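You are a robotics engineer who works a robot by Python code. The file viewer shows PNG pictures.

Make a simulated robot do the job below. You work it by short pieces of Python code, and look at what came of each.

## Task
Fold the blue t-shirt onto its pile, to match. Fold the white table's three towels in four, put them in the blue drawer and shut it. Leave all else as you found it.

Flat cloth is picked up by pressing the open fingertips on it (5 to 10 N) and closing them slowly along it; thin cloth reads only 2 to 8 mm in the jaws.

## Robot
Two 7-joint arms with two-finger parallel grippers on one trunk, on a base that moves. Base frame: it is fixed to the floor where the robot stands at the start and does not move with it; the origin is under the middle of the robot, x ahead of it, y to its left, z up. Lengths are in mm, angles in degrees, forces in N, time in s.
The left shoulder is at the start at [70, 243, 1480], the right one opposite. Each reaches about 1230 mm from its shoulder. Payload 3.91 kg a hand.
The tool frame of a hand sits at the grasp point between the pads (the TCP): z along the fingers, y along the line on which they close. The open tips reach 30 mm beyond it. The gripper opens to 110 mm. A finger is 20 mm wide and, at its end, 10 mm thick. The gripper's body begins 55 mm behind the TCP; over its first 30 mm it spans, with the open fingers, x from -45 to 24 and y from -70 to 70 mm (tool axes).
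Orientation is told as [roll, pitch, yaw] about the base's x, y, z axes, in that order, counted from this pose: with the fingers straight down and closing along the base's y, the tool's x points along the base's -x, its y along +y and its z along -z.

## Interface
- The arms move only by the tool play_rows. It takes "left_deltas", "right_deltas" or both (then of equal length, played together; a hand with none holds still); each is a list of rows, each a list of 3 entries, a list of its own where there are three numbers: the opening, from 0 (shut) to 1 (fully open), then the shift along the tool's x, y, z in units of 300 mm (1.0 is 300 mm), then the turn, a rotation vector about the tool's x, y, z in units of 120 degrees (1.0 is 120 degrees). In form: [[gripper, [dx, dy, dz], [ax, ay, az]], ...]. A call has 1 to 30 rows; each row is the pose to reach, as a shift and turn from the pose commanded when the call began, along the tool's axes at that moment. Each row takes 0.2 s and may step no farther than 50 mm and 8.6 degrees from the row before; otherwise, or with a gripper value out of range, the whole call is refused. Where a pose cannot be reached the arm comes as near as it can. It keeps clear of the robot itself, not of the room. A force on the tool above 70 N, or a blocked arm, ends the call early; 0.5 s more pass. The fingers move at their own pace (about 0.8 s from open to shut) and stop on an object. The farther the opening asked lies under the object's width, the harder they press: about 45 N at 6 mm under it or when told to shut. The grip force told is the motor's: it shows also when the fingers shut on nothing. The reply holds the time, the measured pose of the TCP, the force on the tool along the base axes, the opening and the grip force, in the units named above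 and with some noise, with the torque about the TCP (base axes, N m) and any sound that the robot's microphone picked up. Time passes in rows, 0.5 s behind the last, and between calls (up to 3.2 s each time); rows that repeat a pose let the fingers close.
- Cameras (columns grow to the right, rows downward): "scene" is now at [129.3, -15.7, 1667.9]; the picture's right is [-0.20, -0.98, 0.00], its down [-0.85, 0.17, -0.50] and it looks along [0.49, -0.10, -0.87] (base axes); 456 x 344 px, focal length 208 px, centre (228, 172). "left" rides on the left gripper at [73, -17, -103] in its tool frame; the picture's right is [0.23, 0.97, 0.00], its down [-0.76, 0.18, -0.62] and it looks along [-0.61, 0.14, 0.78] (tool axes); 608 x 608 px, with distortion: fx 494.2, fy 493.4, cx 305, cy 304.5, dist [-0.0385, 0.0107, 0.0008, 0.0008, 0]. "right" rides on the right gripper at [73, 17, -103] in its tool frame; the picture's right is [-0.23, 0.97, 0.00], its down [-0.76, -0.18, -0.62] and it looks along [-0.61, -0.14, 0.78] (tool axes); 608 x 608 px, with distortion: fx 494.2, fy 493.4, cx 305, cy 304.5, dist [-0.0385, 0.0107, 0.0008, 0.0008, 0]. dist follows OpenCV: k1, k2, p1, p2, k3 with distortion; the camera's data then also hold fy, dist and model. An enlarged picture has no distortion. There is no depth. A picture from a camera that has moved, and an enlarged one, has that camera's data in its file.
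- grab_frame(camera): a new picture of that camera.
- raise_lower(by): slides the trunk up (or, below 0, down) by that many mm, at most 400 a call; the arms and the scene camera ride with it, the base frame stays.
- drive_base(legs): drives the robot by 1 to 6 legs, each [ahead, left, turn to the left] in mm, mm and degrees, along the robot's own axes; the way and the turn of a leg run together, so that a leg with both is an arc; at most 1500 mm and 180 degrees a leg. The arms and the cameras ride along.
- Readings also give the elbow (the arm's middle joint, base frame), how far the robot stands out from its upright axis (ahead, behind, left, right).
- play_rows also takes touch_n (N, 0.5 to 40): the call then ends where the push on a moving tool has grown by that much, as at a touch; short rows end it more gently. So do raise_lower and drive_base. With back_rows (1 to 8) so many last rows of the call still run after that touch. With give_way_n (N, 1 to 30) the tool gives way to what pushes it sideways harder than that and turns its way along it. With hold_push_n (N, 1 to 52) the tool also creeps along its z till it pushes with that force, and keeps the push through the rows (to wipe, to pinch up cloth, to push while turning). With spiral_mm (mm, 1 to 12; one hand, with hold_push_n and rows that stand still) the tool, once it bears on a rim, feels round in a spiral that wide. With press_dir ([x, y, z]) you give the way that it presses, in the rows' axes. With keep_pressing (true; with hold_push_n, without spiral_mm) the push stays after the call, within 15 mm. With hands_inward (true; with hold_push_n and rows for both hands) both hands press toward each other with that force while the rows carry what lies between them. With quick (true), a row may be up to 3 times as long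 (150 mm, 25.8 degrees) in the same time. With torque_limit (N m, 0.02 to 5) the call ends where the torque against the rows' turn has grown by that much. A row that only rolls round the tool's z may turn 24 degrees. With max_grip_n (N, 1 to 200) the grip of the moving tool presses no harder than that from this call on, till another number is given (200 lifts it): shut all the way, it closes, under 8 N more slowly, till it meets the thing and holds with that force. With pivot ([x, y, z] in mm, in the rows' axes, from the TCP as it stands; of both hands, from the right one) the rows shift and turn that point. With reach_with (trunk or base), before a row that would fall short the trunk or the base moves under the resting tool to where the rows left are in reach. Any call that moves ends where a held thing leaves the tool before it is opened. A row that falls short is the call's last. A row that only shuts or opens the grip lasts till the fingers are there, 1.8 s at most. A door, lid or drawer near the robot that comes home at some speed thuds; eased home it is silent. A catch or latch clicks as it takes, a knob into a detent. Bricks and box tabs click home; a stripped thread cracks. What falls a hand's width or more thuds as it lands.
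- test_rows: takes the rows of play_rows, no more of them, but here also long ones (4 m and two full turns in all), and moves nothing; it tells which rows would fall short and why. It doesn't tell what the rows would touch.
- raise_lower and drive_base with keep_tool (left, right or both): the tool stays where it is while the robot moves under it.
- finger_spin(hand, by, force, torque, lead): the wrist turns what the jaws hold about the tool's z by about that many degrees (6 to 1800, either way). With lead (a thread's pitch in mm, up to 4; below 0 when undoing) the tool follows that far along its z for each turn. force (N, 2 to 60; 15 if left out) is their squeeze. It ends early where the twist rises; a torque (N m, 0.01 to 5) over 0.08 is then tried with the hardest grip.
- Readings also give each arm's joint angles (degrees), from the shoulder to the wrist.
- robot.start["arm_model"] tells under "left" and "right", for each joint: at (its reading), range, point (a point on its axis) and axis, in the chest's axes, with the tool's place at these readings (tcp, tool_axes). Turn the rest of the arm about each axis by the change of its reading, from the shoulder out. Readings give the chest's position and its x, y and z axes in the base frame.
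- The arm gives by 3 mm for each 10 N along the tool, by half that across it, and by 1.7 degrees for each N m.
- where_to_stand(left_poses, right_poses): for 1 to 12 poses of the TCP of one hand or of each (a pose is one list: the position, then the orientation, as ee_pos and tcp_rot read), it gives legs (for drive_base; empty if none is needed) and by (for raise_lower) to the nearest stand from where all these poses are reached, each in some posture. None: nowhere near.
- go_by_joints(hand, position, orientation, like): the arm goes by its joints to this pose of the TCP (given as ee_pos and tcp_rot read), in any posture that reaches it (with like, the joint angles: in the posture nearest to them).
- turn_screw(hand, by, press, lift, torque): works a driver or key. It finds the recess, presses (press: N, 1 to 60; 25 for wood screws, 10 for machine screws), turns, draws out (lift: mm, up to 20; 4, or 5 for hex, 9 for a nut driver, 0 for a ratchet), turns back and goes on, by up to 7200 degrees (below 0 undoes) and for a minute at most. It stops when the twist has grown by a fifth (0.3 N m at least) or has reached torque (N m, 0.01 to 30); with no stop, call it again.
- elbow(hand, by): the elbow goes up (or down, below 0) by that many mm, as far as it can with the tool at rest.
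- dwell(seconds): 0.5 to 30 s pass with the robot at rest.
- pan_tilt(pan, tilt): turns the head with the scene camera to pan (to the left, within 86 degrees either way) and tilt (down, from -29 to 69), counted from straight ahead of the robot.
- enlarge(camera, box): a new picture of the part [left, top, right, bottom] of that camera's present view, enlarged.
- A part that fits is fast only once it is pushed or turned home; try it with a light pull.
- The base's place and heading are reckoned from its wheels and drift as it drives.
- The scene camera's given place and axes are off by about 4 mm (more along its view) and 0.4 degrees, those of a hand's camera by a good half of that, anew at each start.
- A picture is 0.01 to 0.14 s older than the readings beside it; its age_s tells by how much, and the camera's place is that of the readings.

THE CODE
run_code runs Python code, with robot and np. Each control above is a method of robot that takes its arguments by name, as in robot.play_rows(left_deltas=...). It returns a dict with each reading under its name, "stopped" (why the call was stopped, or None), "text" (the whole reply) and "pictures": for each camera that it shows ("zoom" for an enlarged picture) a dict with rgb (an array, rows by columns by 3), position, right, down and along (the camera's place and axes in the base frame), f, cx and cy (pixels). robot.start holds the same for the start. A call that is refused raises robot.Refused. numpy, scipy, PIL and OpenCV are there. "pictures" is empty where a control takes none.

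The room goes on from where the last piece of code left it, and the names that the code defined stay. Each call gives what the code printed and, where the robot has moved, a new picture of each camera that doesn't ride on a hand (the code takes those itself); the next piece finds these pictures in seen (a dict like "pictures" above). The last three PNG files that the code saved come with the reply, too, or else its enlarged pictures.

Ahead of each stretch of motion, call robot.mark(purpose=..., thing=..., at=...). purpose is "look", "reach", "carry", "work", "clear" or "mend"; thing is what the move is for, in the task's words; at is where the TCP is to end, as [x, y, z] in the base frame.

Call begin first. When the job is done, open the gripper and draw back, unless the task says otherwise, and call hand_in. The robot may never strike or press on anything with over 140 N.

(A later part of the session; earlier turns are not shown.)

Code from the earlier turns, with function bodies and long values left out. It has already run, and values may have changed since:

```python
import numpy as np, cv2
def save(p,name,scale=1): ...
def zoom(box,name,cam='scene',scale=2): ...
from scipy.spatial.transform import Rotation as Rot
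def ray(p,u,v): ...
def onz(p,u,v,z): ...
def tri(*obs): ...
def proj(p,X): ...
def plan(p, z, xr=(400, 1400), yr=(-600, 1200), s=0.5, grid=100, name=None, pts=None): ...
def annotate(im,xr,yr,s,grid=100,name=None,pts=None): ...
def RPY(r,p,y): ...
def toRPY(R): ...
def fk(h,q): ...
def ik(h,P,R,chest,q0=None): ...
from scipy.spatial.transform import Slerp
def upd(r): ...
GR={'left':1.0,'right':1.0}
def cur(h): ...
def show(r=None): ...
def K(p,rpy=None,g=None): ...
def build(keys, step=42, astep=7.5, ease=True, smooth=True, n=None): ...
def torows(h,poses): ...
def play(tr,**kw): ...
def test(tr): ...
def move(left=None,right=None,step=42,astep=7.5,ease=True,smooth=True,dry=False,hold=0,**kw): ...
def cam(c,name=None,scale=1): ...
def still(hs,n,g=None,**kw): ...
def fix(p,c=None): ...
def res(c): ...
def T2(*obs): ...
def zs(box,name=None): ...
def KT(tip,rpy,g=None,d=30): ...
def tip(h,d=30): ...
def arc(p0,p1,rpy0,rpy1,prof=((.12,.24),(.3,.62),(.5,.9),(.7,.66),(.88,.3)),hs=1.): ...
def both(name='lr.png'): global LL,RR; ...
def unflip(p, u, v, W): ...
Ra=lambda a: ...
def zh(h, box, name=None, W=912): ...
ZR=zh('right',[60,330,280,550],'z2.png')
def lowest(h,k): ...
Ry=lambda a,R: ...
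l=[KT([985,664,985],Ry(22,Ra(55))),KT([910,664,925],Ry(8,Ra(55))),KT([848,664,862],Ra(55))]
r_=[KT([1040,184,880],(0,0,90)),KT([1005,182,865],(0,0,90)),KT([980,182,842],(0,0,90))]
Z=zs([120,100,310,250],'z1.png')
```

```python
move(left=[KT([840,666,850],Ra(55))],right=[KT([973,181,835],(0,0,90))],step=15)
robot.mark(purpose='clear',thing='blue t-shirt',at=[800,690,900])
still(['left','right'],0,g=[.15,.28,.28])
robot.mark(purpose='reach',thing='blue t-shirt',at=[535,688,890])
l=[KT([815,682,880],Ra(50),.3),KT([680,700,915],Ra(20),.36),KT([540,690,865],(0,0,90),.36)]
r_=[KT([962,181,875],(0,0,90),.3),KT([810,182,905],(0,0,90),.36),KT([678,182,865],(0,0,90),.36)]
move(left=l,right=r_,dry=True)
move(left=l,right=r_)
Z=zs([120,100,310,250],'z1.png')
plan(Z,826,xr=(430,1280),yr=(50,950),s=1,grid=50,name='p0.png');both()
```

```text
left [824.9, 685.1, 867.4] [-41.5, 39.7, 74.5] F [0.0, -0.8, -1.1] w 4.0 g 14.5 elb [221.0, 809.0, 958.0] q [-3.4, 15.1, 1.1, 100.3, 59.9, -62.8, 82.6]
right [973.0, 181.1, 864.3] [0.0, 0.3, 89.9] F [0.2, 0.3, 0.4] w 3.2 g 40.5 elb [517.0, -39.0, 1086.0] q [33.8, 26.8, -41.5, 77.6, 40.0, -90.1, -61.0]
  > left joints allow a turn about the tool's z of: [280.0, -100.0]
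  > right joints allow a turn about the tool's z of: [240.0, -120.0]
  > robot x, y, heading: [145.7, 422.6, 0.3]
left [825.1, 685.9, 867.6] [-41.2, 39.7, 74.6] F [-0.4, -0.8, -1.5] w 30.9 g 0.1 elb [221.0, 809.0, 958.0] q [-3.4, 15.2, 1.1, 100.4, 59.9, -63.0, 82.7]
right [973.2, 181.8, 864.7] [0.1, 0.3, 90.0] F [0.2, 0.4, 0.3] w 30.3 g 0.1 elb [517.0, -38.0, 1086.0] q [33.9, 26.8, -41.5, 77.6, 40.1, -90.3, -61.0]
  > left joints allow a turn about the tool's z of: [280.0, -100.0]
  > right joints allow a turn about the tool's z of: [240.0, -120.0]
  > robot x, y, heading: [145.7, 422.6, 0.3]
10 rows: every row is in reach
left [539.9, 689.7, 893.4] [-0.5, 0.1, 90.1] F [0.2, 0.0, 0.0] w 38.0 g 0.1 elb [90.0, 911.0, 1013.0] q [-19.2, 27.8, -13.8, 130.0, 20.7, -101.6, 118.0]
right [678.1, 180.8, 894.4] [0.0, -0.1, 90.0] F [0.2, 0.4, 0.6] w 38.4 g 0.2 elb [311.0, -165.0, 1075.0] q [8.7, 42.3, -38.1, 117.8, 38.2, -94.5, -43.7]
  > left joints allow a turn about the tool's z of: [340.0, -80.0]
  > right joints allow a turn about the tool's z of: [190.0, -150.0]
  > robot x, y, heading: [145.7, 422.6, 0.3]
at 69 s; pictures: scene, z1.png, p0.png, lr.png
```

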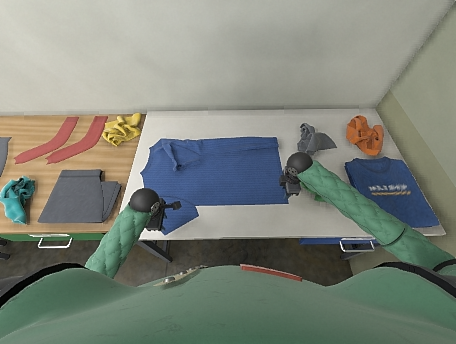

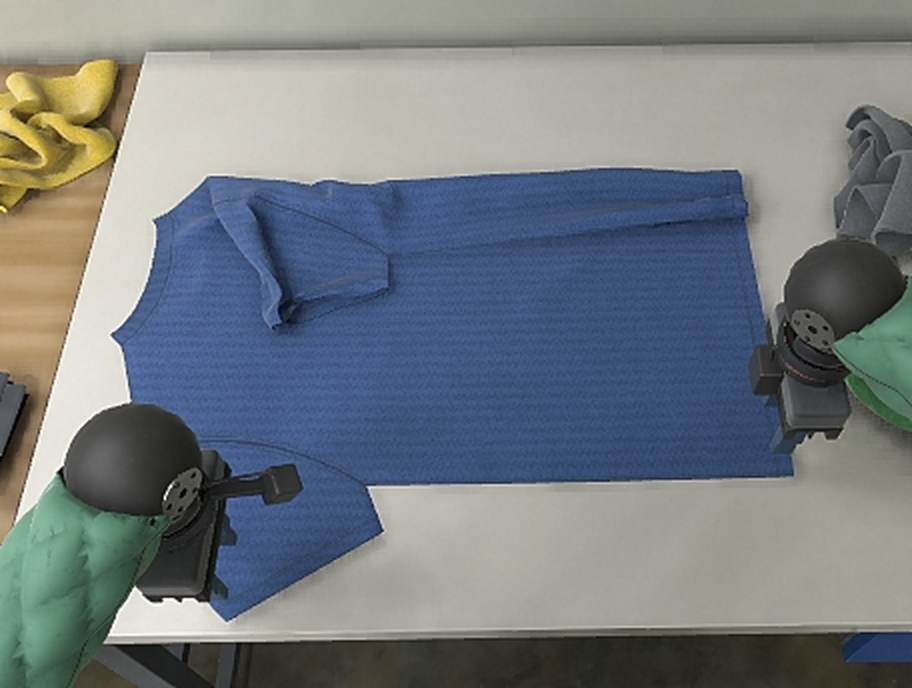

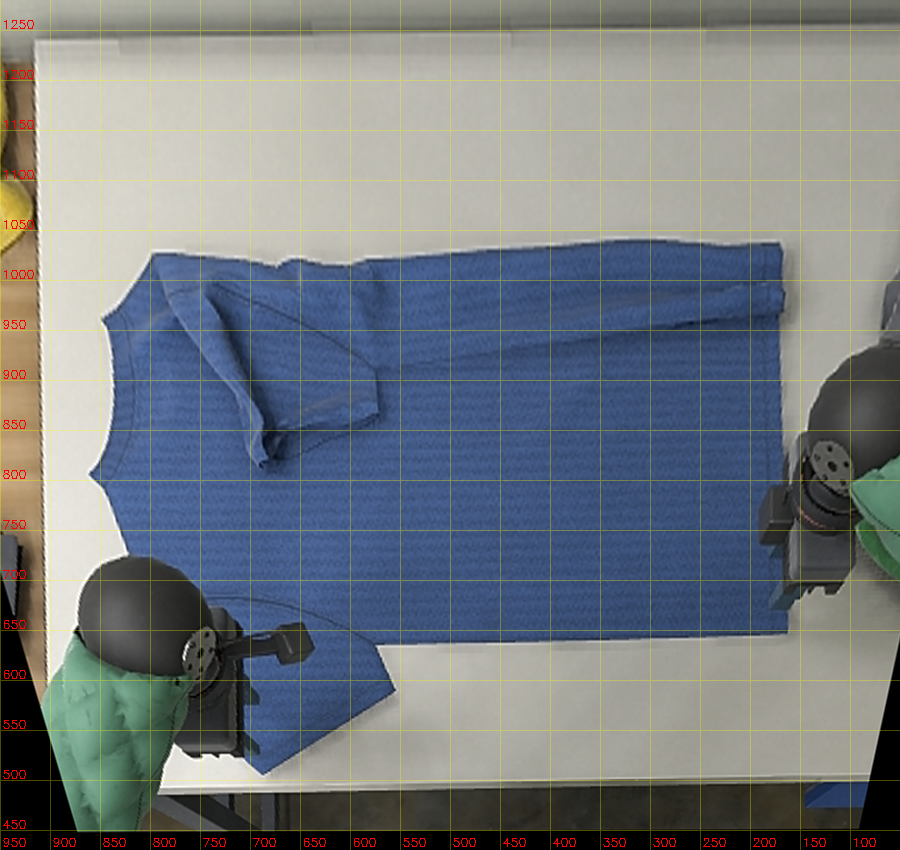

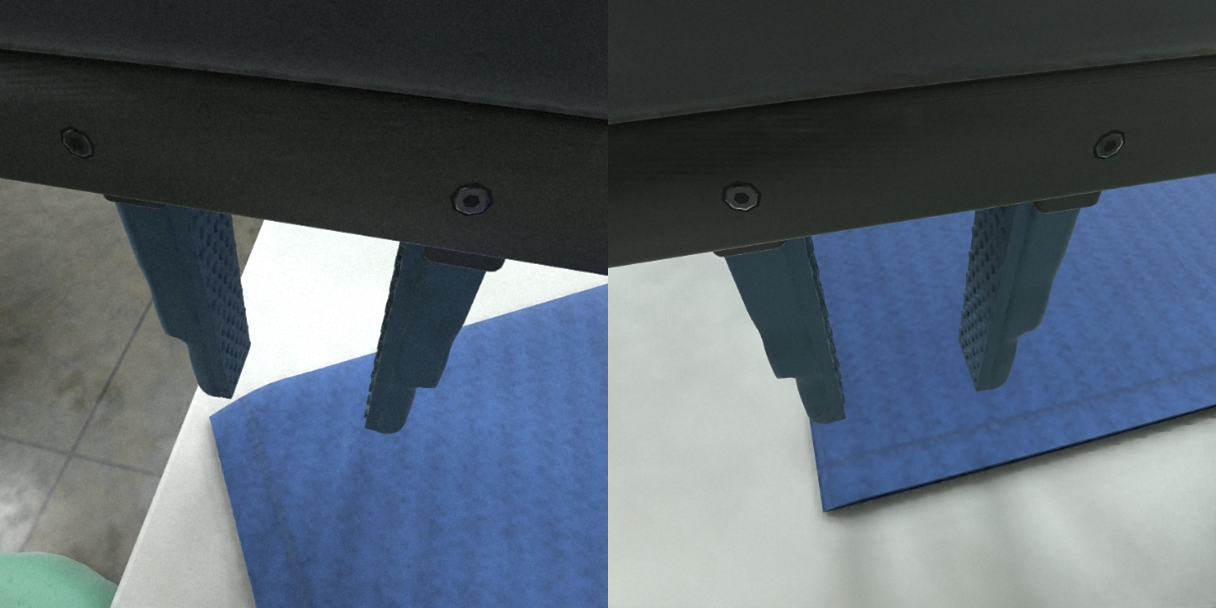

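```python
def hz(p,u,v,z): return onz(*unflip(p,u,v,608),z).round(1)
a=hz(LL,211,417,822);b=hz(RR,823-608,511,822);print(a,hz(LL,256,606,822),hz(LL,275,382,822),b,hz(RR,810-608,420,822))
```

```text
[505.  689.8 822. ] [539.6 633.3 822. ] [524.8 710.3 822. ] [642.9 162.1 822. ] [642.2 196.8 822. ]
at 69 s; pictures: none, as the robot has not moved
```

```python
def pinch(sh,push=7,npress=5,nclose=7):
    # sh: {hand: shift vector during the closing}
    tr={}
    for h,s in sh.items():
        P,R=cur(h);g0=GR[h];s=np.array(s,float)
        tr[h]=[(P,R,g0)]*npress+[(P+s*f,R,g0*(1-f)) for f in np.arange(1,nclose+1)/nclose]+[(P+s,R,0)]*2
    r=play(tr,hold_push_n=push);show(r);return r
move(left=[KT([534,689,828],(0,0,90),.35)],right=[KT([668,180,828],(0,0,90),.35)],step=25)
robot.mark(purpose='work',thing='blue t-shirt',at=[551,689,852])
pinch({'left':[17,0,0],'right':[17,0,0]})
both()
Z=zs([120,100,310,250])
plan(Z,824,xr=(430,1280),yr=(50,950),s=1,grid=50,name='p0.png');
```

```text
left [533.4, 688.6, 857.8] [0.1, 0.1, 90.1] F [0.3, 0.1, 0.2] w 38.0 g 0.0 elb [79.0, 905.0, 1013.0] q [-20.3, 27.1, -14.6, 126.7, 19.2, -98.1, 117.0]
right [667.4, 180.3, 858.5] [0.0, -0.1, 90.0] F [-0.1, 0.0, 0.4] w 38.4 g 0.1 elb [299.0, -162.0, 1070.0] q [7.0, 42.1, -39.4, 115.5, 36.2, -91.0, -44.2]
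  > left joints allow a turn about the tool's z of: [340.0, -80.0]
  > right joints allow a turn about the tool's z of: [190.0, -150.0]
  > robot x, y, heading: [145.7, 422.6, 0.3]
left [550.1, 688.6, 852.4] [0.1, 0.2, 90.0] F [-0.4, -0.5, 5.4] w 4.5 g 13.2 elb [94.0, 899.0, 1006.0] q [-18.4, 26.4, -14.7, 124.8, 19.5, -98.2, 116.2]
right [684.1, 180.1, 852.3] [0.1, 0.1, 90.0] F [-1.5, 0.9, 7.0] w 3.6 g 45.1 elb [311.0, -155.0, 1067.0] q [8.6, 41.1, -39.8, 113.1, 36.4, -90.9, -45.2]
  > left joints allow a turn about the tool's z of: [340.0, -80.0]
  > right joints allow a turn about the tool's z of: [190.0, -150.0]
  > robot x, y, heading: [145.7, 422.6, 0.3]
at 73 s; pictures: scene, lr.png, p0.png
```

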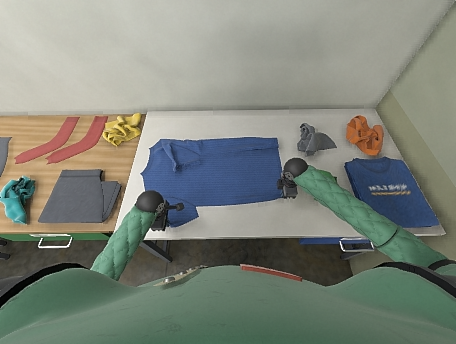

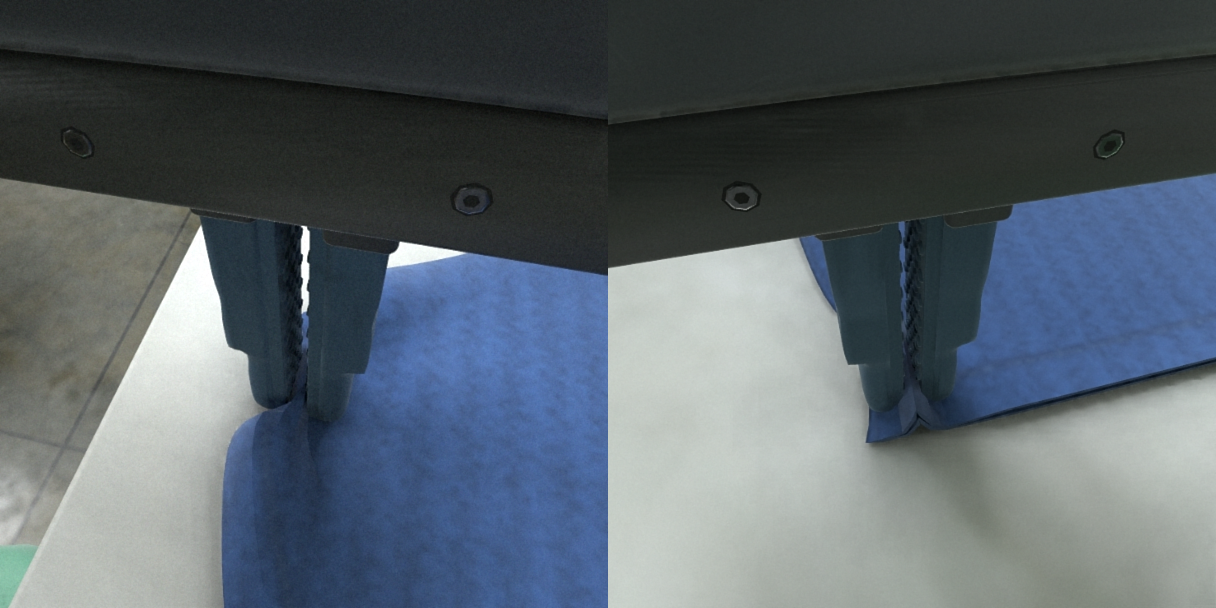

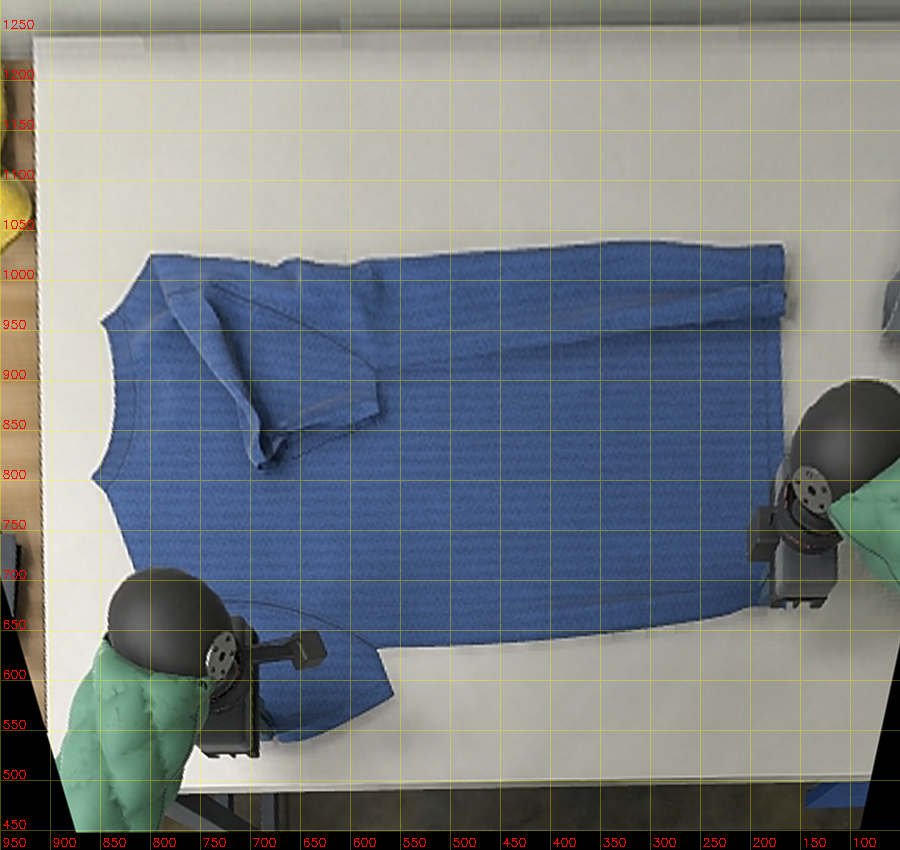

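```python
def arcR(p0,p1,R0,R1,prof=((.12,.24),(.3,.62),(.5,.9),(.7,.66),(.88,.3)),hs=1.):
    p0=np.array(p0,float);p1=np.array(p1,float);Rr=np.linalg.norm((p1-p0)[:2])/2
    sl=Slerp([0,1],Rot.from_matrix([R0,R1]));ks=[]
    for s,h in list(prof)+[(1,0)]:
        p=p0+(p1-p0)*s;p[2]+=h*Rr*hs
        ks.append(KT(p,sl(s).as_matrix()))
    return ks
R90=RPY(0,0,90)
robot.mark(purpose='work',thing='blue t-shirt',at=[915,689,885])
l=arcR(tip('left'),[918,689,858],R90,Ry(-15,R90),hs=.92);r_=arcR(tip('right'),[815,180,843],R90,Ry(-15,R90),hs=.92)
move(left=l,right=r_,dry=True)
move(left=l,right=r_,step=25)
Z=zs([120,100,310,250],'z1.png')
plan(Z,826,xr=(430,1280),yr=(50,950),s=1,grid=50,name='p0.png');both()
```

```text
13 rows: every row is in reach
left [911.2, 688.0, 883.8] [-14.7, -0.4, 89.9] F [-0.3, -0.1, 0.0] w 4.5 g 12.9 elb [404.0, 900.0, 1029.0] q [18.9, 27.3, -28.5, 94.9, 25.6, -85.4, 117.2]
right [807.2, 180.1, 870.0] [-15.3, 0.0, 90.0] F [-0.7, 0.6, 0.0] w 3.6 g 44.8 elb [360.0, -134.0, 1064.0] q [14.9, 38.3, -39.6, 107.0, 28.4, -80.9, -47.8]
  > left joints allow a turn about the tool's z of: [340.0, -90.0]
  > right joints allow a turn about the tool's z of: [170.0, -180.0]
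  > robot x, y, heading: [145.7, 422.6, 0.3]
at 79 s; pictures: scene, z1.png, p0.png, lr.png
```

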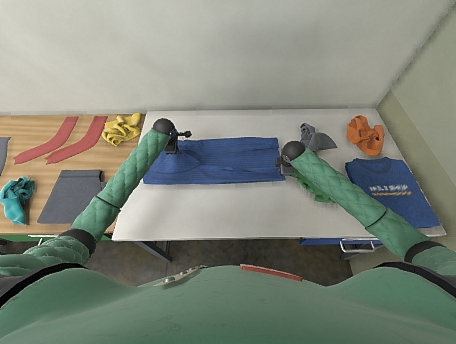

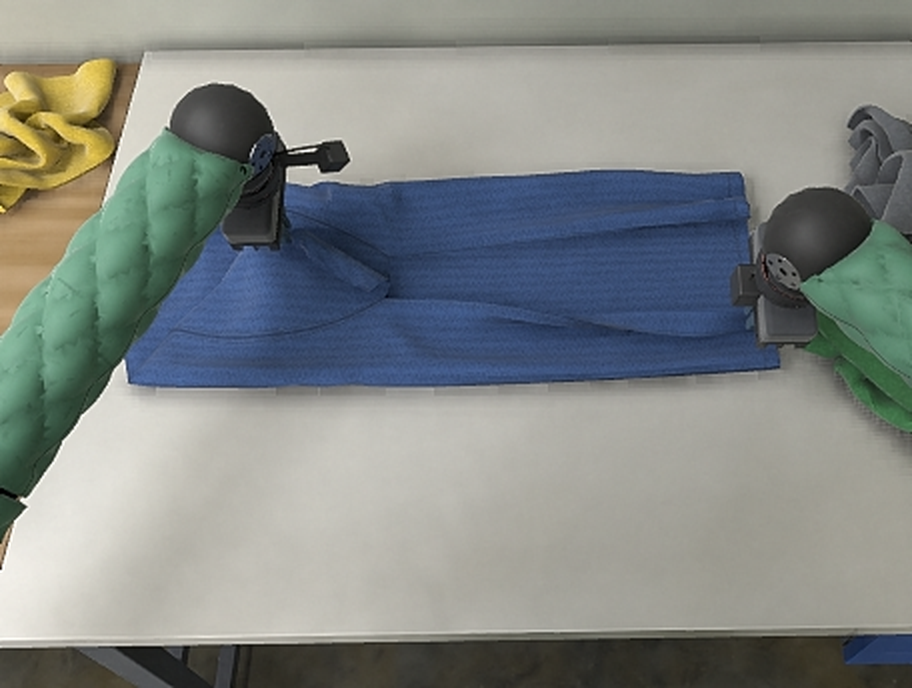

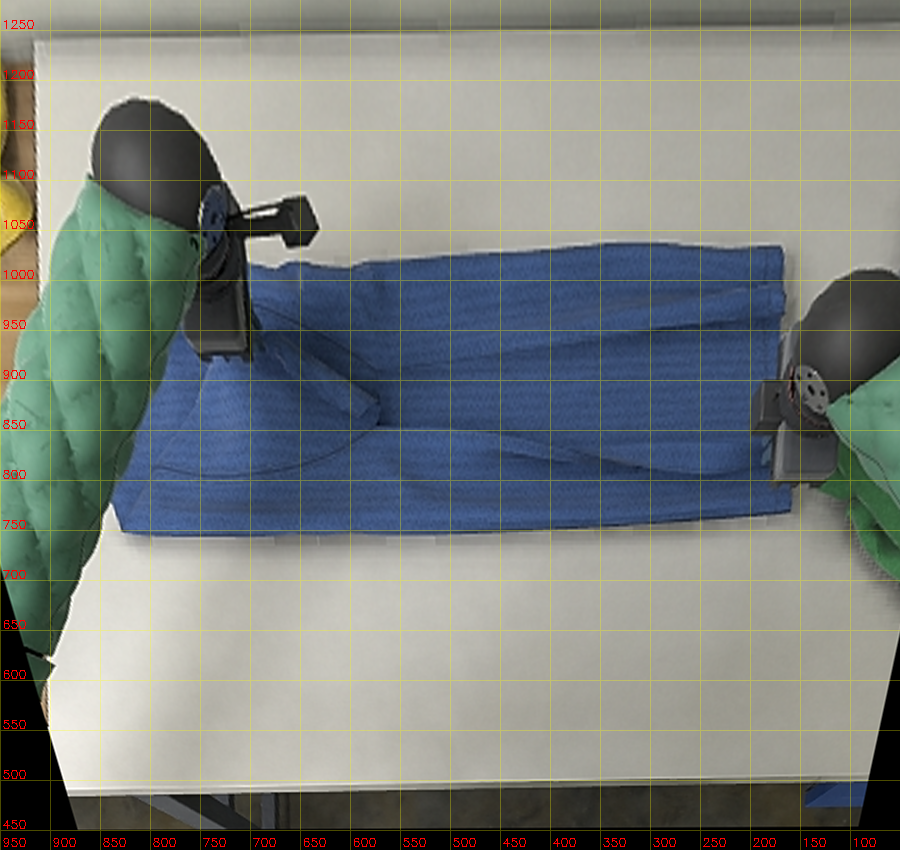

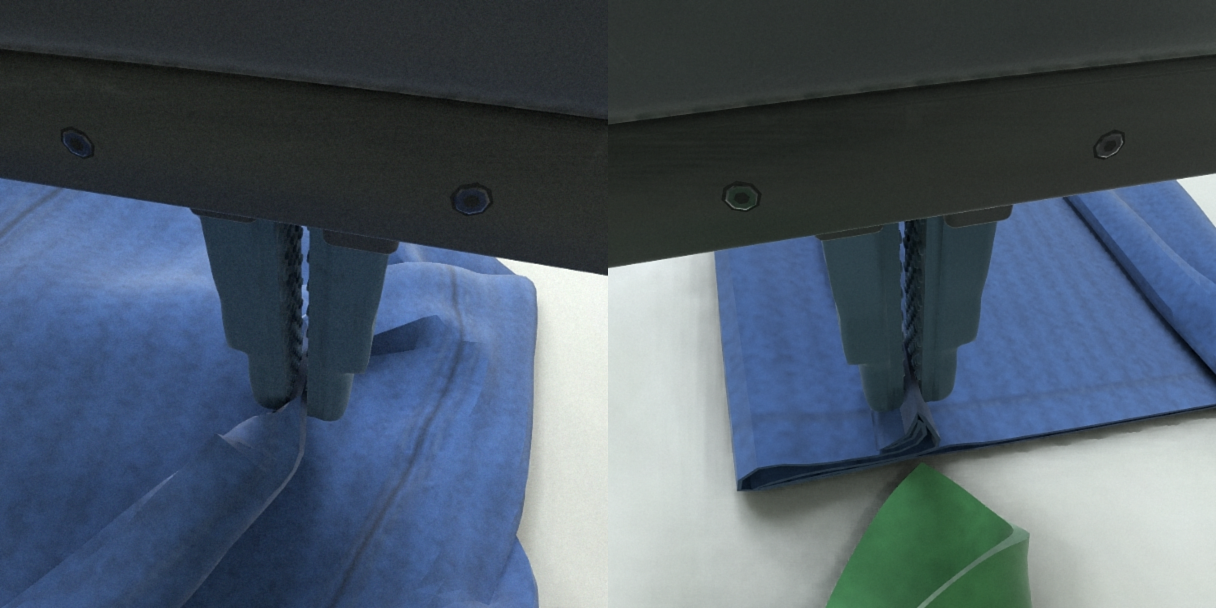

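```python
Rt=Ry(-15,R90)
robot.mark(purpose='clear',thing='blue t-shirt',at=[990,700,900])
move(left=[KT([924,689,850],Rt,.0),KT([926,689,849],Rt,.2)],right=[KT([816,180,838],Rt,0),KT([817,180,836],Rt,.2)],hold=3)
Rl=RPY(0,-20,-30);Rr_=RPY(0,-45,28)
l=[KT([975,689,848],Rt,.2),KT([1000,720,890],RPY(-10,-5,60),.3),KT([1000,860,930],Rl,.4)]
r_=[KT([872,180,836],Rt,.2),KT([880,200,880],RPY(-10,-10,75),.3),KT([690,400,930],Rr_,.4)]
move(left=l,right=r_,dry=True)
move(left=l,right=r_,step=36)
Z=zs([120,100,310,250],'z1.png')
plan(Z,826,xr=(630,1130),yr=(50,950),s=1.3,grid=50,name='p0.png');both()
```

```text
left [918.0, 689.3, 878.3] [-15.2, 0.1, 89.9] F [0.2, -0.1, -0.2] w 21.6 g 0.0 elb [407.0, 897.0, 1029.0] q [19.2, 26.9, -28.3, 93.6, 25.7, -84.0, 116.6]
right [809.5, 179.7, 864.8] [-15.0, -0.1, 90.0] F [-0.2, 0.4, 0.3] w 21.6 g 0.0 elb [362.0, -132.0, 1063.0] q [15.1, 38.1, -39.8, 106.2, 28.5, -80.6, -48.1]
  > left joints allow a turn about the tool's z of: [340.0, -90.0]
  > right joints allow a turn about the tool's z of: [170.0, -180.0]
  > robot x, y, heading: [145.7, 422.6, 0.3]
19 rows: every row is in reach
left [989.9, 867.1, 958.3] [-0.2, -20.2, -29.8] F [0.0, -0.1, -0.6] w 43.9 g 0.0 elb [456.0, 1059.0, 1192.0] q [36.0, 48.9, -44.5, 84.6, 60.6, -66.4, -7.9]
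right [670.9, 391.5, 951.9] [-0.2, -44.8, 28.2] F [0.1, 0.1, -0.4] w 43.7 g 0.1 elb [128.0, 87.0, 954.0] q [-13.4, 11.9, -26.1, 127.2, 3.1, -64.7, 2.0]
  > left joints allow a turn about the tool's z of: [170.0, -240.0]
  > right joints allow a turn about the tool's z of: [30.0, -290.0]
  > robot x, y, heading: [145.7, 422.7, 0.3]
at 85 s; pictures: scene, z1.png, p0.png, lr.png
```

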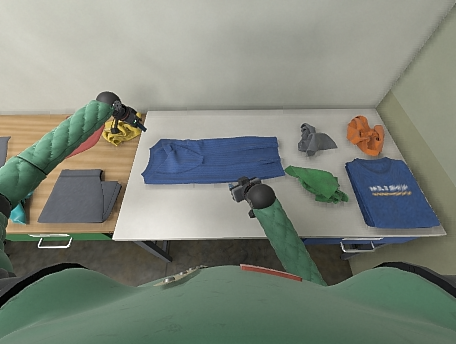

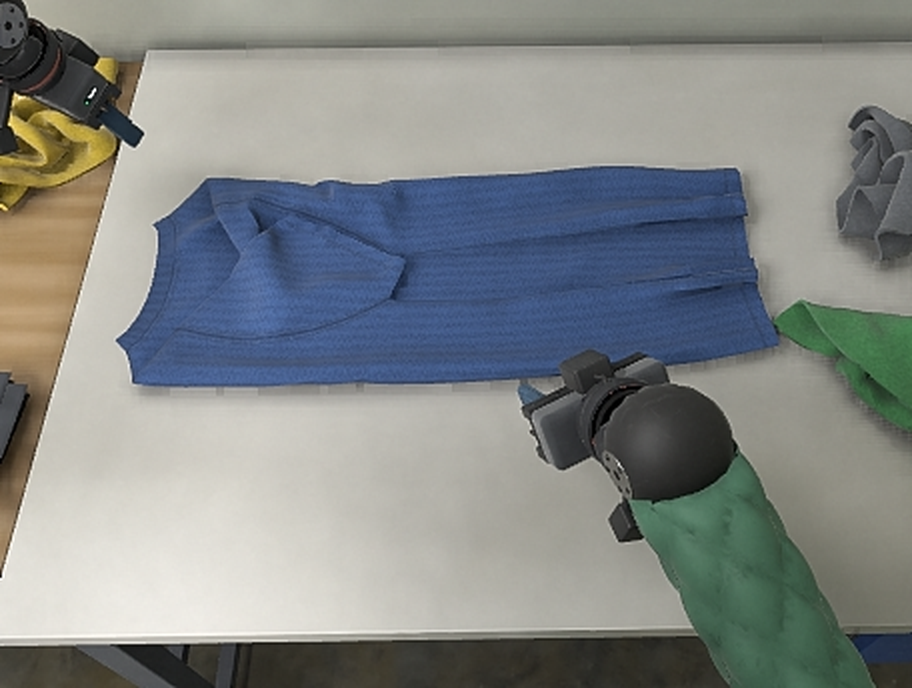

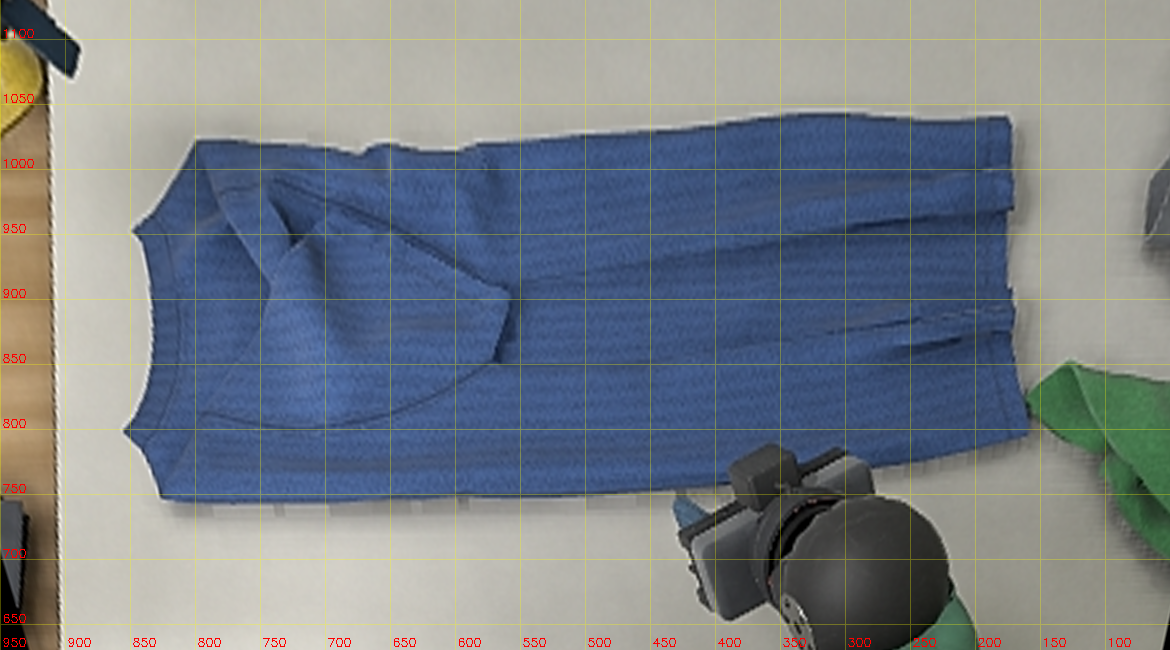

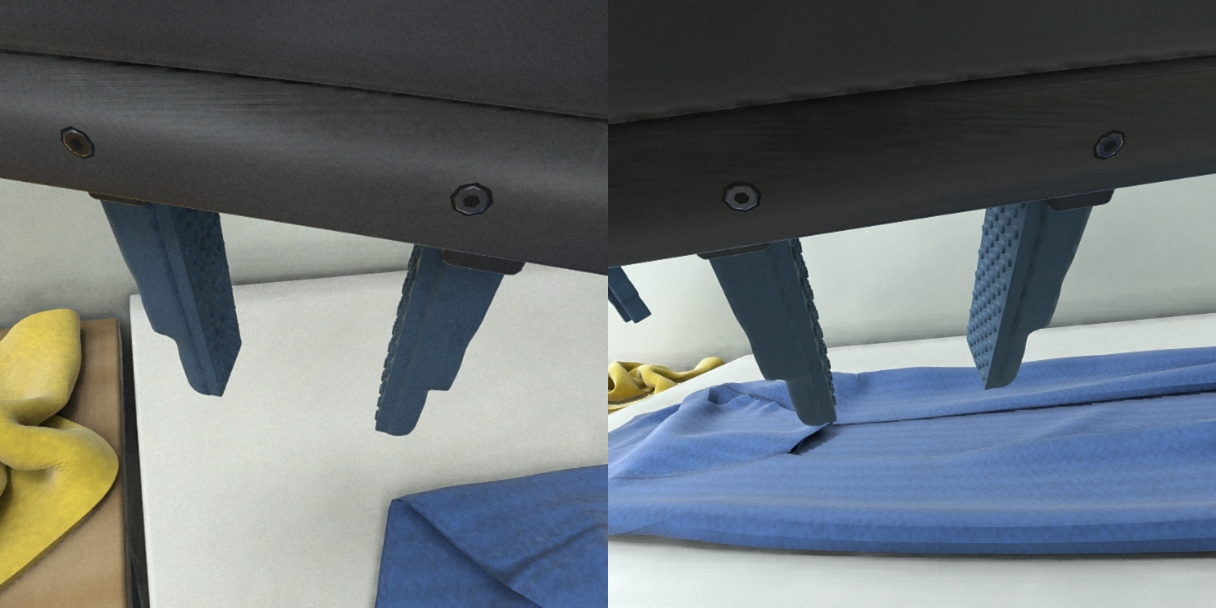

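```python
Rl=RPY(0,-15,-28);Rr_=RPY(0,-35,22)
robot.mark(purpose='reach',thing='blue t-shirt',at=[985,790,880])
l=[KT([998,830,900],Rl,.38),KT([990,788,862],Rl,.38)]
r_=[KT([750,700,900],Rr_,.38),KT([778,806,858],Rr_,.38)]
move(left=l,right=r_,dry=True)
move(left=l,right=r_)
both()
```

```text
12 rows: every row is in reach
left [984.5, 791.3, 890.0] [0.0, -15.1, -28.0] F [0.0, 0.0, -0.6] w 41.0 g 0.0 elb [480.0, 1012.0, 1156.0] q [36.0, 42.3, -48.9, 82.5, 53.2, -68.7, -0.4]
right [763.4, 799.2, 882.9] [0.2, -34.9, 21.9] F [-0.3, 0.6, -0.1] w 43.7 g 0.1 elb [457.0, 295.0, 1007.0] q [25.2, -8.3, -66.1, 80.9, -5.7, -73.7, 48.0]
  > left joints allow a turn about the tool's z of: [180.0, -170.0]
  > right joints allow a turn about the tool's z of: [0.0, -260.0]
  > robot x, y, heading: [145.7, 422.6, 0.3]
at 88 s; pictures: scene, lr.png
```

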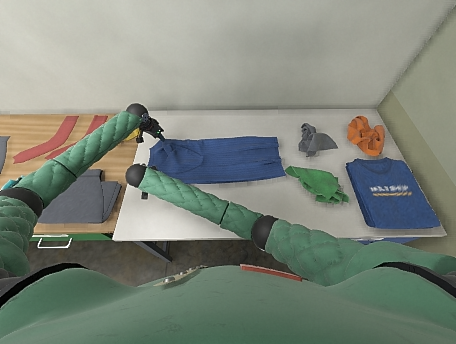

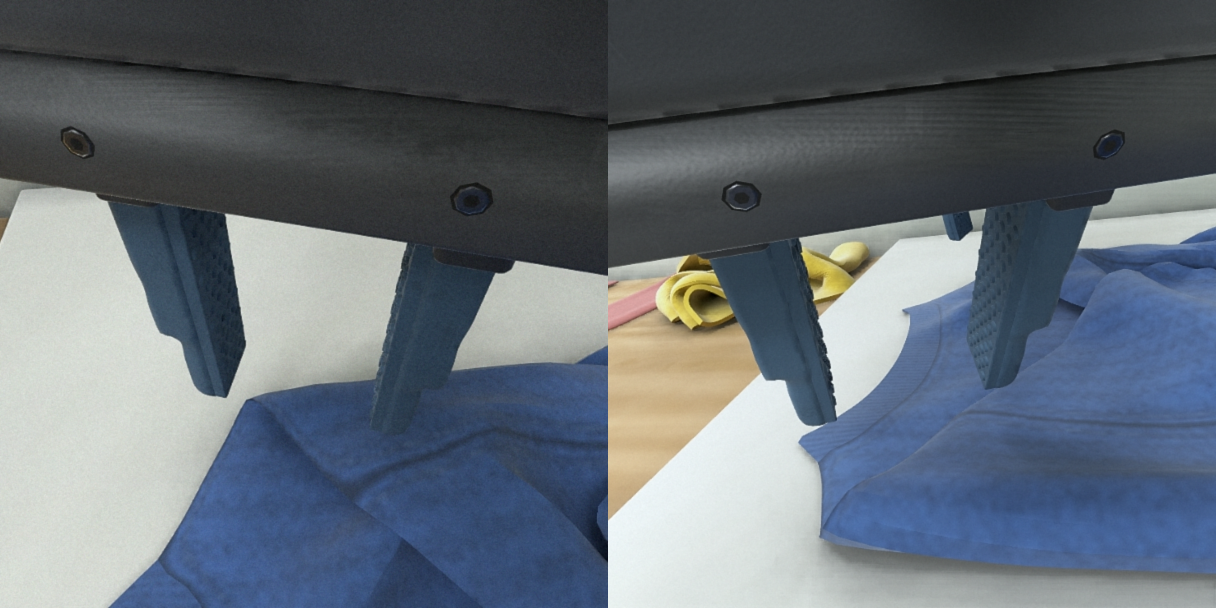

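```python
print(tri(unflip(LL,246,401,608),(Z,208/2,179/2)),tri(unflip(LL,161,557,608),(Z,167/2,214/2)))
print(tri(unflip(RR,821-608,538,608),(Z,133/2,383/2)),tri(unflip(RR,799-608,440,608),(Z,116/2,342/2)),hz(RR,818-608,460,823))
```

```text
(array([1025.8,  799.5,  818.6]), [0.0, 0.0]) (array([966.6, 834.7, 825.1]), [0.7, 0.7])
(array([742.5, 824.3, 831.2]), [2.1, 2.1]) (array([792.9, 853.7, 828.2]), [1.6, 1.6]) [787.8 846.9 823. ]
at 88 s; pictures: none, as the robot has not moved
```

```python
move(left=[KT([989,789,831],Rl)],right=[KT([776,810,834],Rr_)],step=25)
robot.mark(purpose='work',thing='blue t-shirt',at=[975,775,855])
pinch({'left':-18*Rl[:,1],'right':-19*Rr_[:,1]})
both()
```

```text
left [982.1, 792.4, 860.1] [0.0, -15.1, -28.0] F [0.3, 0.1, -0.5] w 41.0 g 0.0 elb [477.0, 1004.0, 1146.0] q [34.9, 41.3, -49.3, 80.1, 52.5, -66.5, -1.4]
right [760.1, 803.6, 858.5] [0.2, -34.9, 21.9] F [-0.2, 0.5, -0.2] w 43.7 g 0.0 elb [461.0, 294.0, 1009.0] q [25.9, -8.2, -68.3, 78.2, -5.5, -71.4, 50.5]
  > left joints allow a turn about the tool's z of: [180.0, -170.0]
  > right joints allow a turn about the tool's z of: [0.0, -240.0]
  > robot x, y, heading: [145.7, 422.7, 0.3]
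left [976.2, 776.2, 854.3] [-0.1, -14.9, -28.2] F [1.4, 1.7, 7.5] w 1.8 g 45.1 elb [478.0, 997.0, 1140.0] q [34.6, 40.4, -49.6, 80.4, 51.6, -66.6, -0.5]
right [771.9, 788.4, 853.6] [-0.2, -35.1, 22.2] F [-1.3, 1.6, 7.2] w 2.3 g 45.2 elb [464.0, 284.0, 1008.0] q [26.1, -7.1, -67.6, 78.1, -5.0, -70.4, 49.6]
  > left joints allow a turn about the tool's z of: [180.0, -160.0]
  > right joints allow a turn about the tool's z of: [10.0, -250.0]
  > robot x, y, heading: [145.7, 422.7, 0.3]
at 92 s; pictures: scene, lr.png
```

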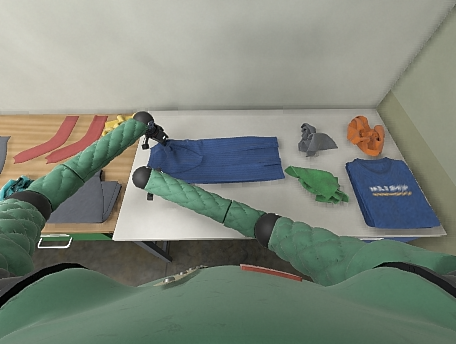

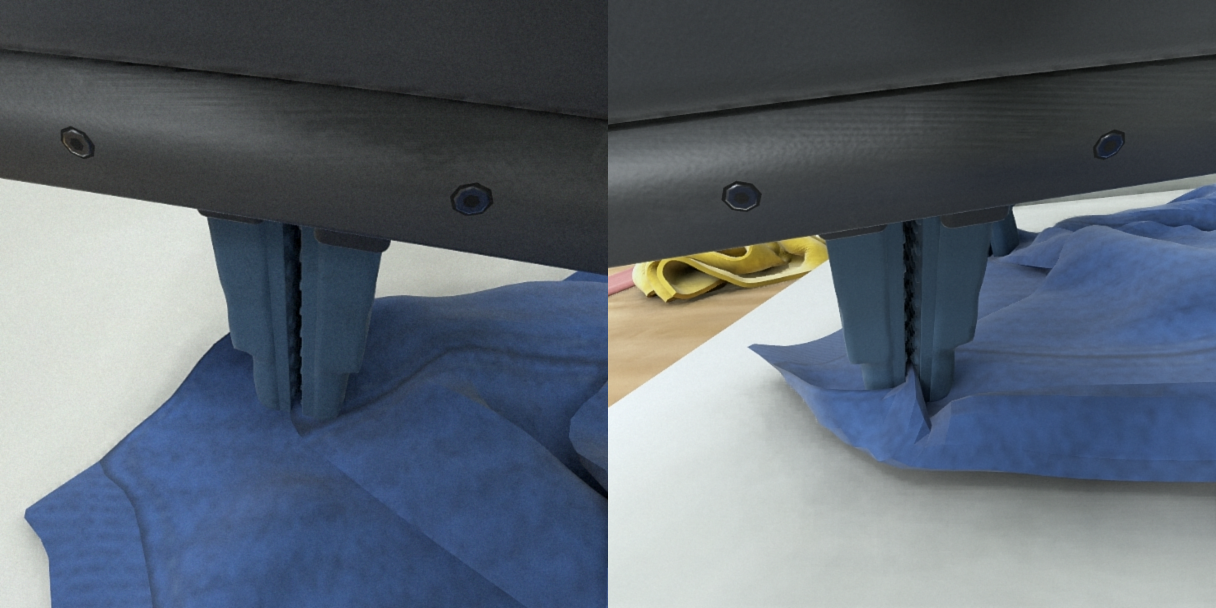

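```python
move(left=[KT(tip('left')+[3,15,40],Rl)],right=[KT(tip('right')+[-3,15,40],Rr_)],step=18)
both()
Z=zs([130,110,230,190],'z1.png')
```

```text
left [977.6, 790.2, 890.9] [-0.1, -14.8, -28.1] F [-0.1, -0.2, -0.6] w 1.8 g 44.5 elb [475.0, 1014.0, 1154.0] q [35.3, 42.6, -48.5, 83.5, 53.1, -69.3, -0.2]
right [769.4, 802.8, 890.5] [0.3, -35.0, 21.9] F [-0.2, 0.1, -0.4] w 2.3 g 44.2 elb [468.0, 296.0, 1013.0] q [26.6, -8.4, -66.8, 80.6, -4.7, -74.0, 48.7]
  > left joints allow a turn about the tool's z of: [180.0, -160.0]
  > right joints allow a turn about the tool's z of: [0.0, -250.0]
  > robot x, y, heading: [145.7, 422.6, 0.3]
at 94 s; pictures: scene, lr.png, z1.png
```

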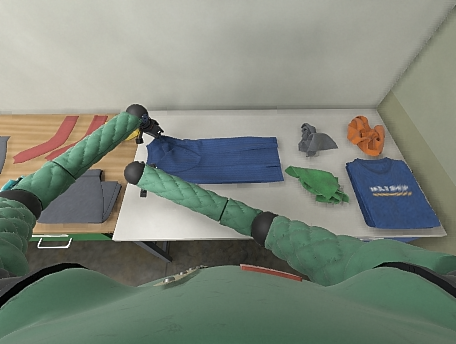

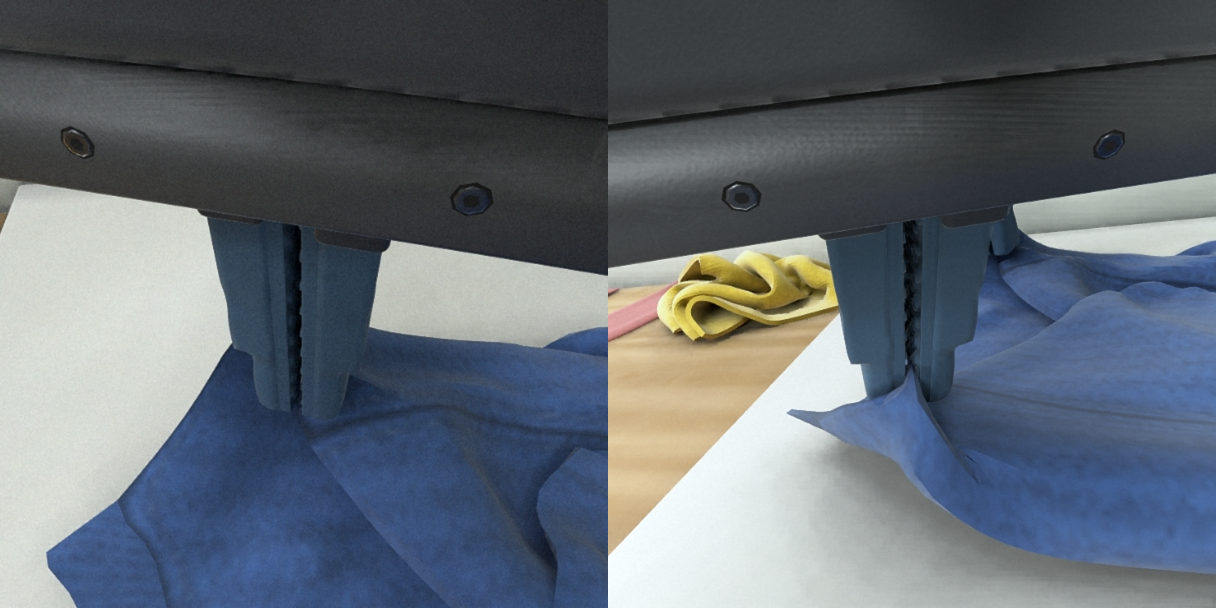

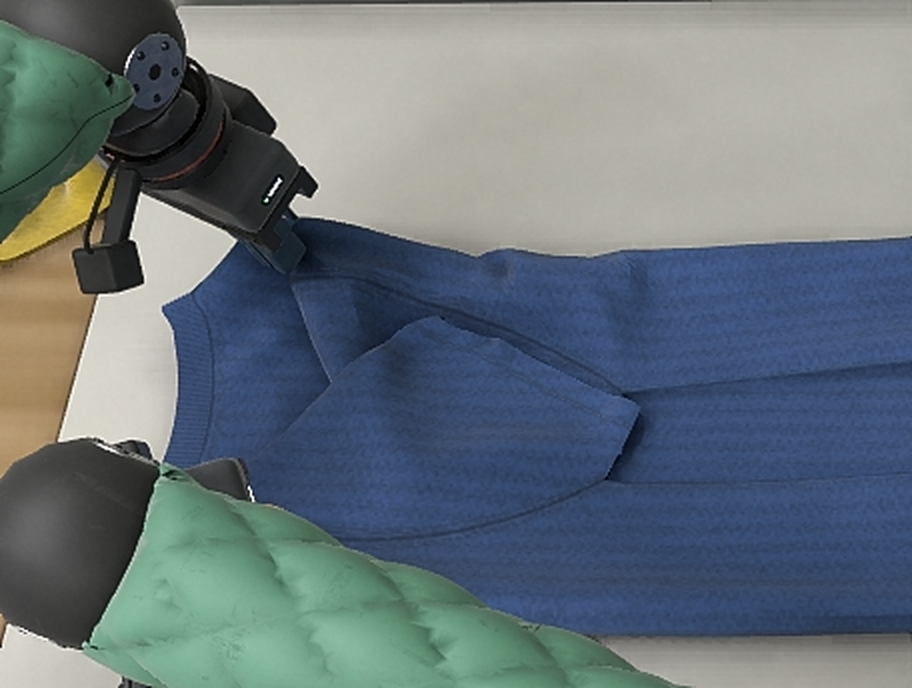

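```python
tl=tip('left');tr_=tip('right')
Rx=lambda a,R:Rot.from_euler('x',a,degrees=True).as_matrix()@R
Rl2=RPY(0,-15,-10);Rr2=RPY(0,-25,10)
l=[KT(tl+[4,52,8],Rl),KT([990,770,960],Rl),KT([994,660,1055],Rl),KT([998,560,1085],Rl2),KT([1002,440,1000],Rl2),KT([1004,335,895],Rl2)]
r_=[KT(tr_+[2,52,8],Rr_),KT([788,785,972],Rr_),KT([792,668,1075],RPY(0,-33,18)),KT([796,558,1108],RPY(0,-30,14)),KT([800,428,1015],Rr2),KT([803,312,898],Rr2)]
move(left=l,right=r_,dry=True)
move(left=l,right=r_,step=32)
both()
Z=zs([170,100,320,215],'z1.png')
plan(Z,826,xr=(630,1130),yr=(50,750),s=1.5,grid=50,name='p0.png');
```

```text
20 rows: every row is in reach
left [998.4, 335.4, 923.3] [0.3, -15.3, -9.8] F [0.0, 0.3, -0.6] w 1.8 g 44.7 elb [609.0, 721.0, 1111.0] q [44.8, 8.9, -60.0, 74.6, 31.0, -82.0, 42.1]
right [789.0, 309.1, 926.2] [-0.1, -24.9, 10.1] F [0.1, 0.7, -0.3] w 2.3 g 45.3 elb [391.0, -91.0, 1045.0] q [18.5, 33.3, -47.9, 115.0, 18.7, -81.9, 43.6]
  > left joints allow a turn about the tool's z of: [240.0, -150.0]
  > right joints allow a turn about the tool's z of: [140.0, -290.0]
  > robot x, y, heading: [145.7, 422.6, 0.3]
at 101 s; pictures: scene, lr.png, z1.png, p0.png
```

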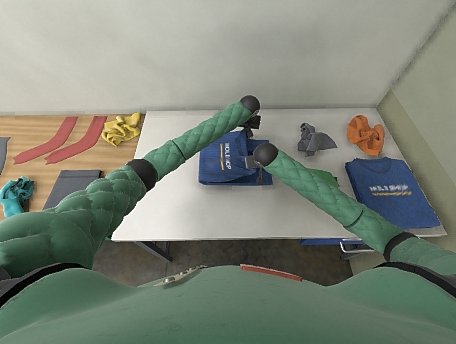

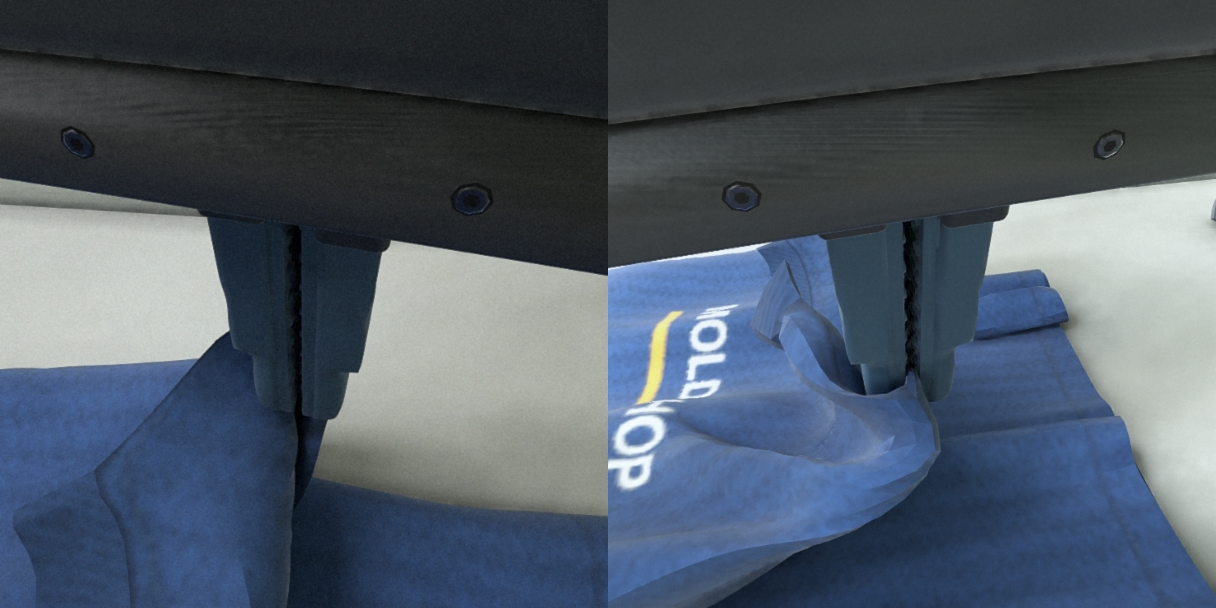

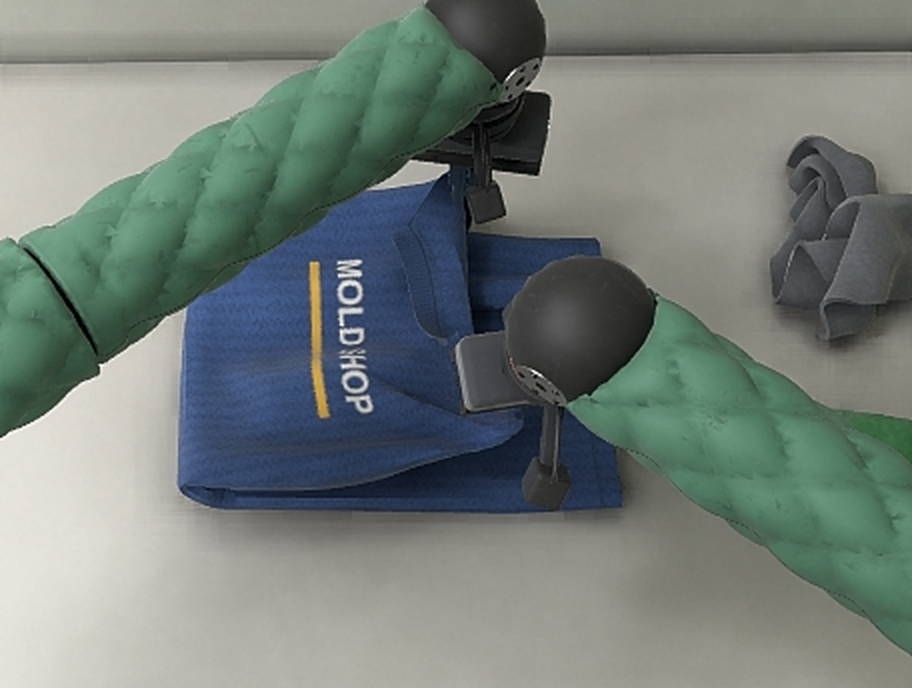

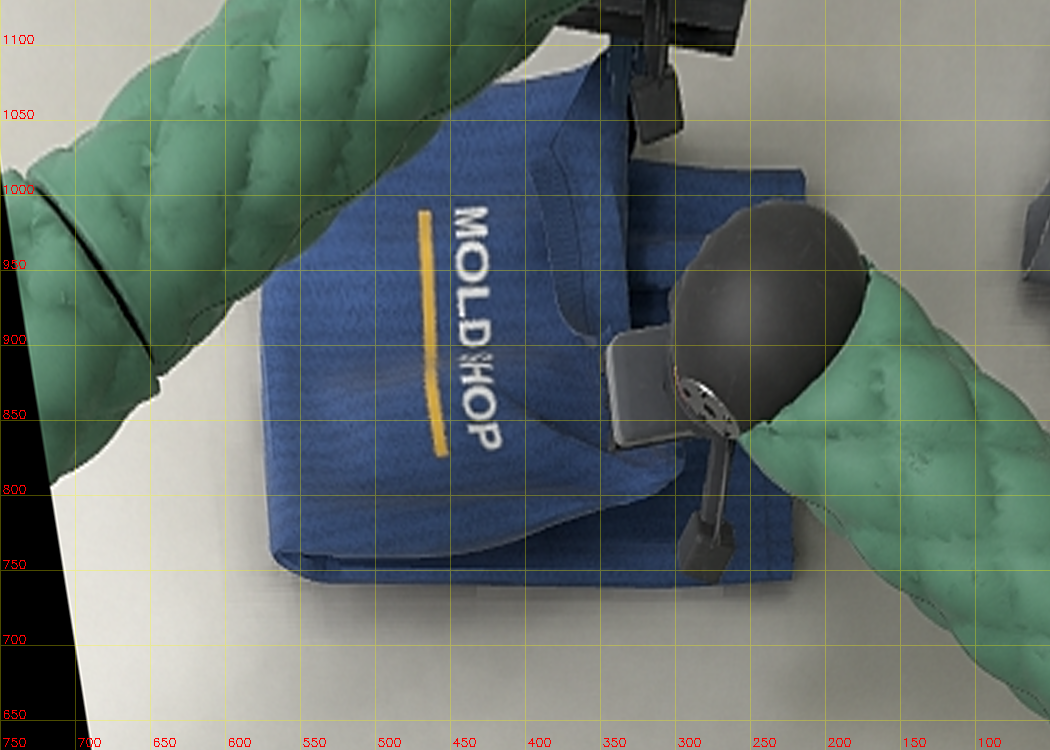

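```python
Rl3=Rx(35,RPY(0,-15,-5));Rr3=Rx(35,RPY(0,-20,5))
l=[KT([992,295,875],Rx(20,RPY(0,-15,-7))),KT([986,268,856],Rl3)]
r_=[KT([790,270,877],Rx(20,RPY(0,-22,7))),KT([780,245,858],Rr3)]
print(lowest('left',l[-1]),lowest('right',r_[-1]))
t=move(left=l,right=r_,dry=True)
if 'every row' in t['text']:
    move(left=l,right=r_,step=20)
    both()
    Z=zs([170,100,320,215],'z1.png')
    plan(Z,835,xr=(630,1130),yr=(50,750),s=1.5,grid=50,name='p0.png');
```

```text
880.4282136756923 874.1265585253541
6 rows: every row is in reach
left [979.1, 253.3, 880.1] [35.3, -9.1, -12.7] F [0.1, -0.1, 0.5] w 1.8 g 44.8 elb [634.0, 549.0, 1157.0] q [51.1, -9.0, -75.2, 49.3, 16.9, -98.7, 47.7]
right [769.5, 228.1, 880.2] [37.4, -18.9, -8.2] F [0.1, 0.8, -0.8] w 2.2 g 44.5 elb [294.0, -168.0, 1074.0] q [6.1, 42.6, -34.6, 109.7, 54.6, -49.8, 34.0]
  > left joints allow a turn about the tool's z of: [230.0, -130.0]
  > right joints allow a turn about the tool's z of: [180.0, -340.0]
  > robot x, y, heading: [145.7, 422.6, 0.3]
at 103 s; pictures: scene, lr.png, z1.png, p0.png
```

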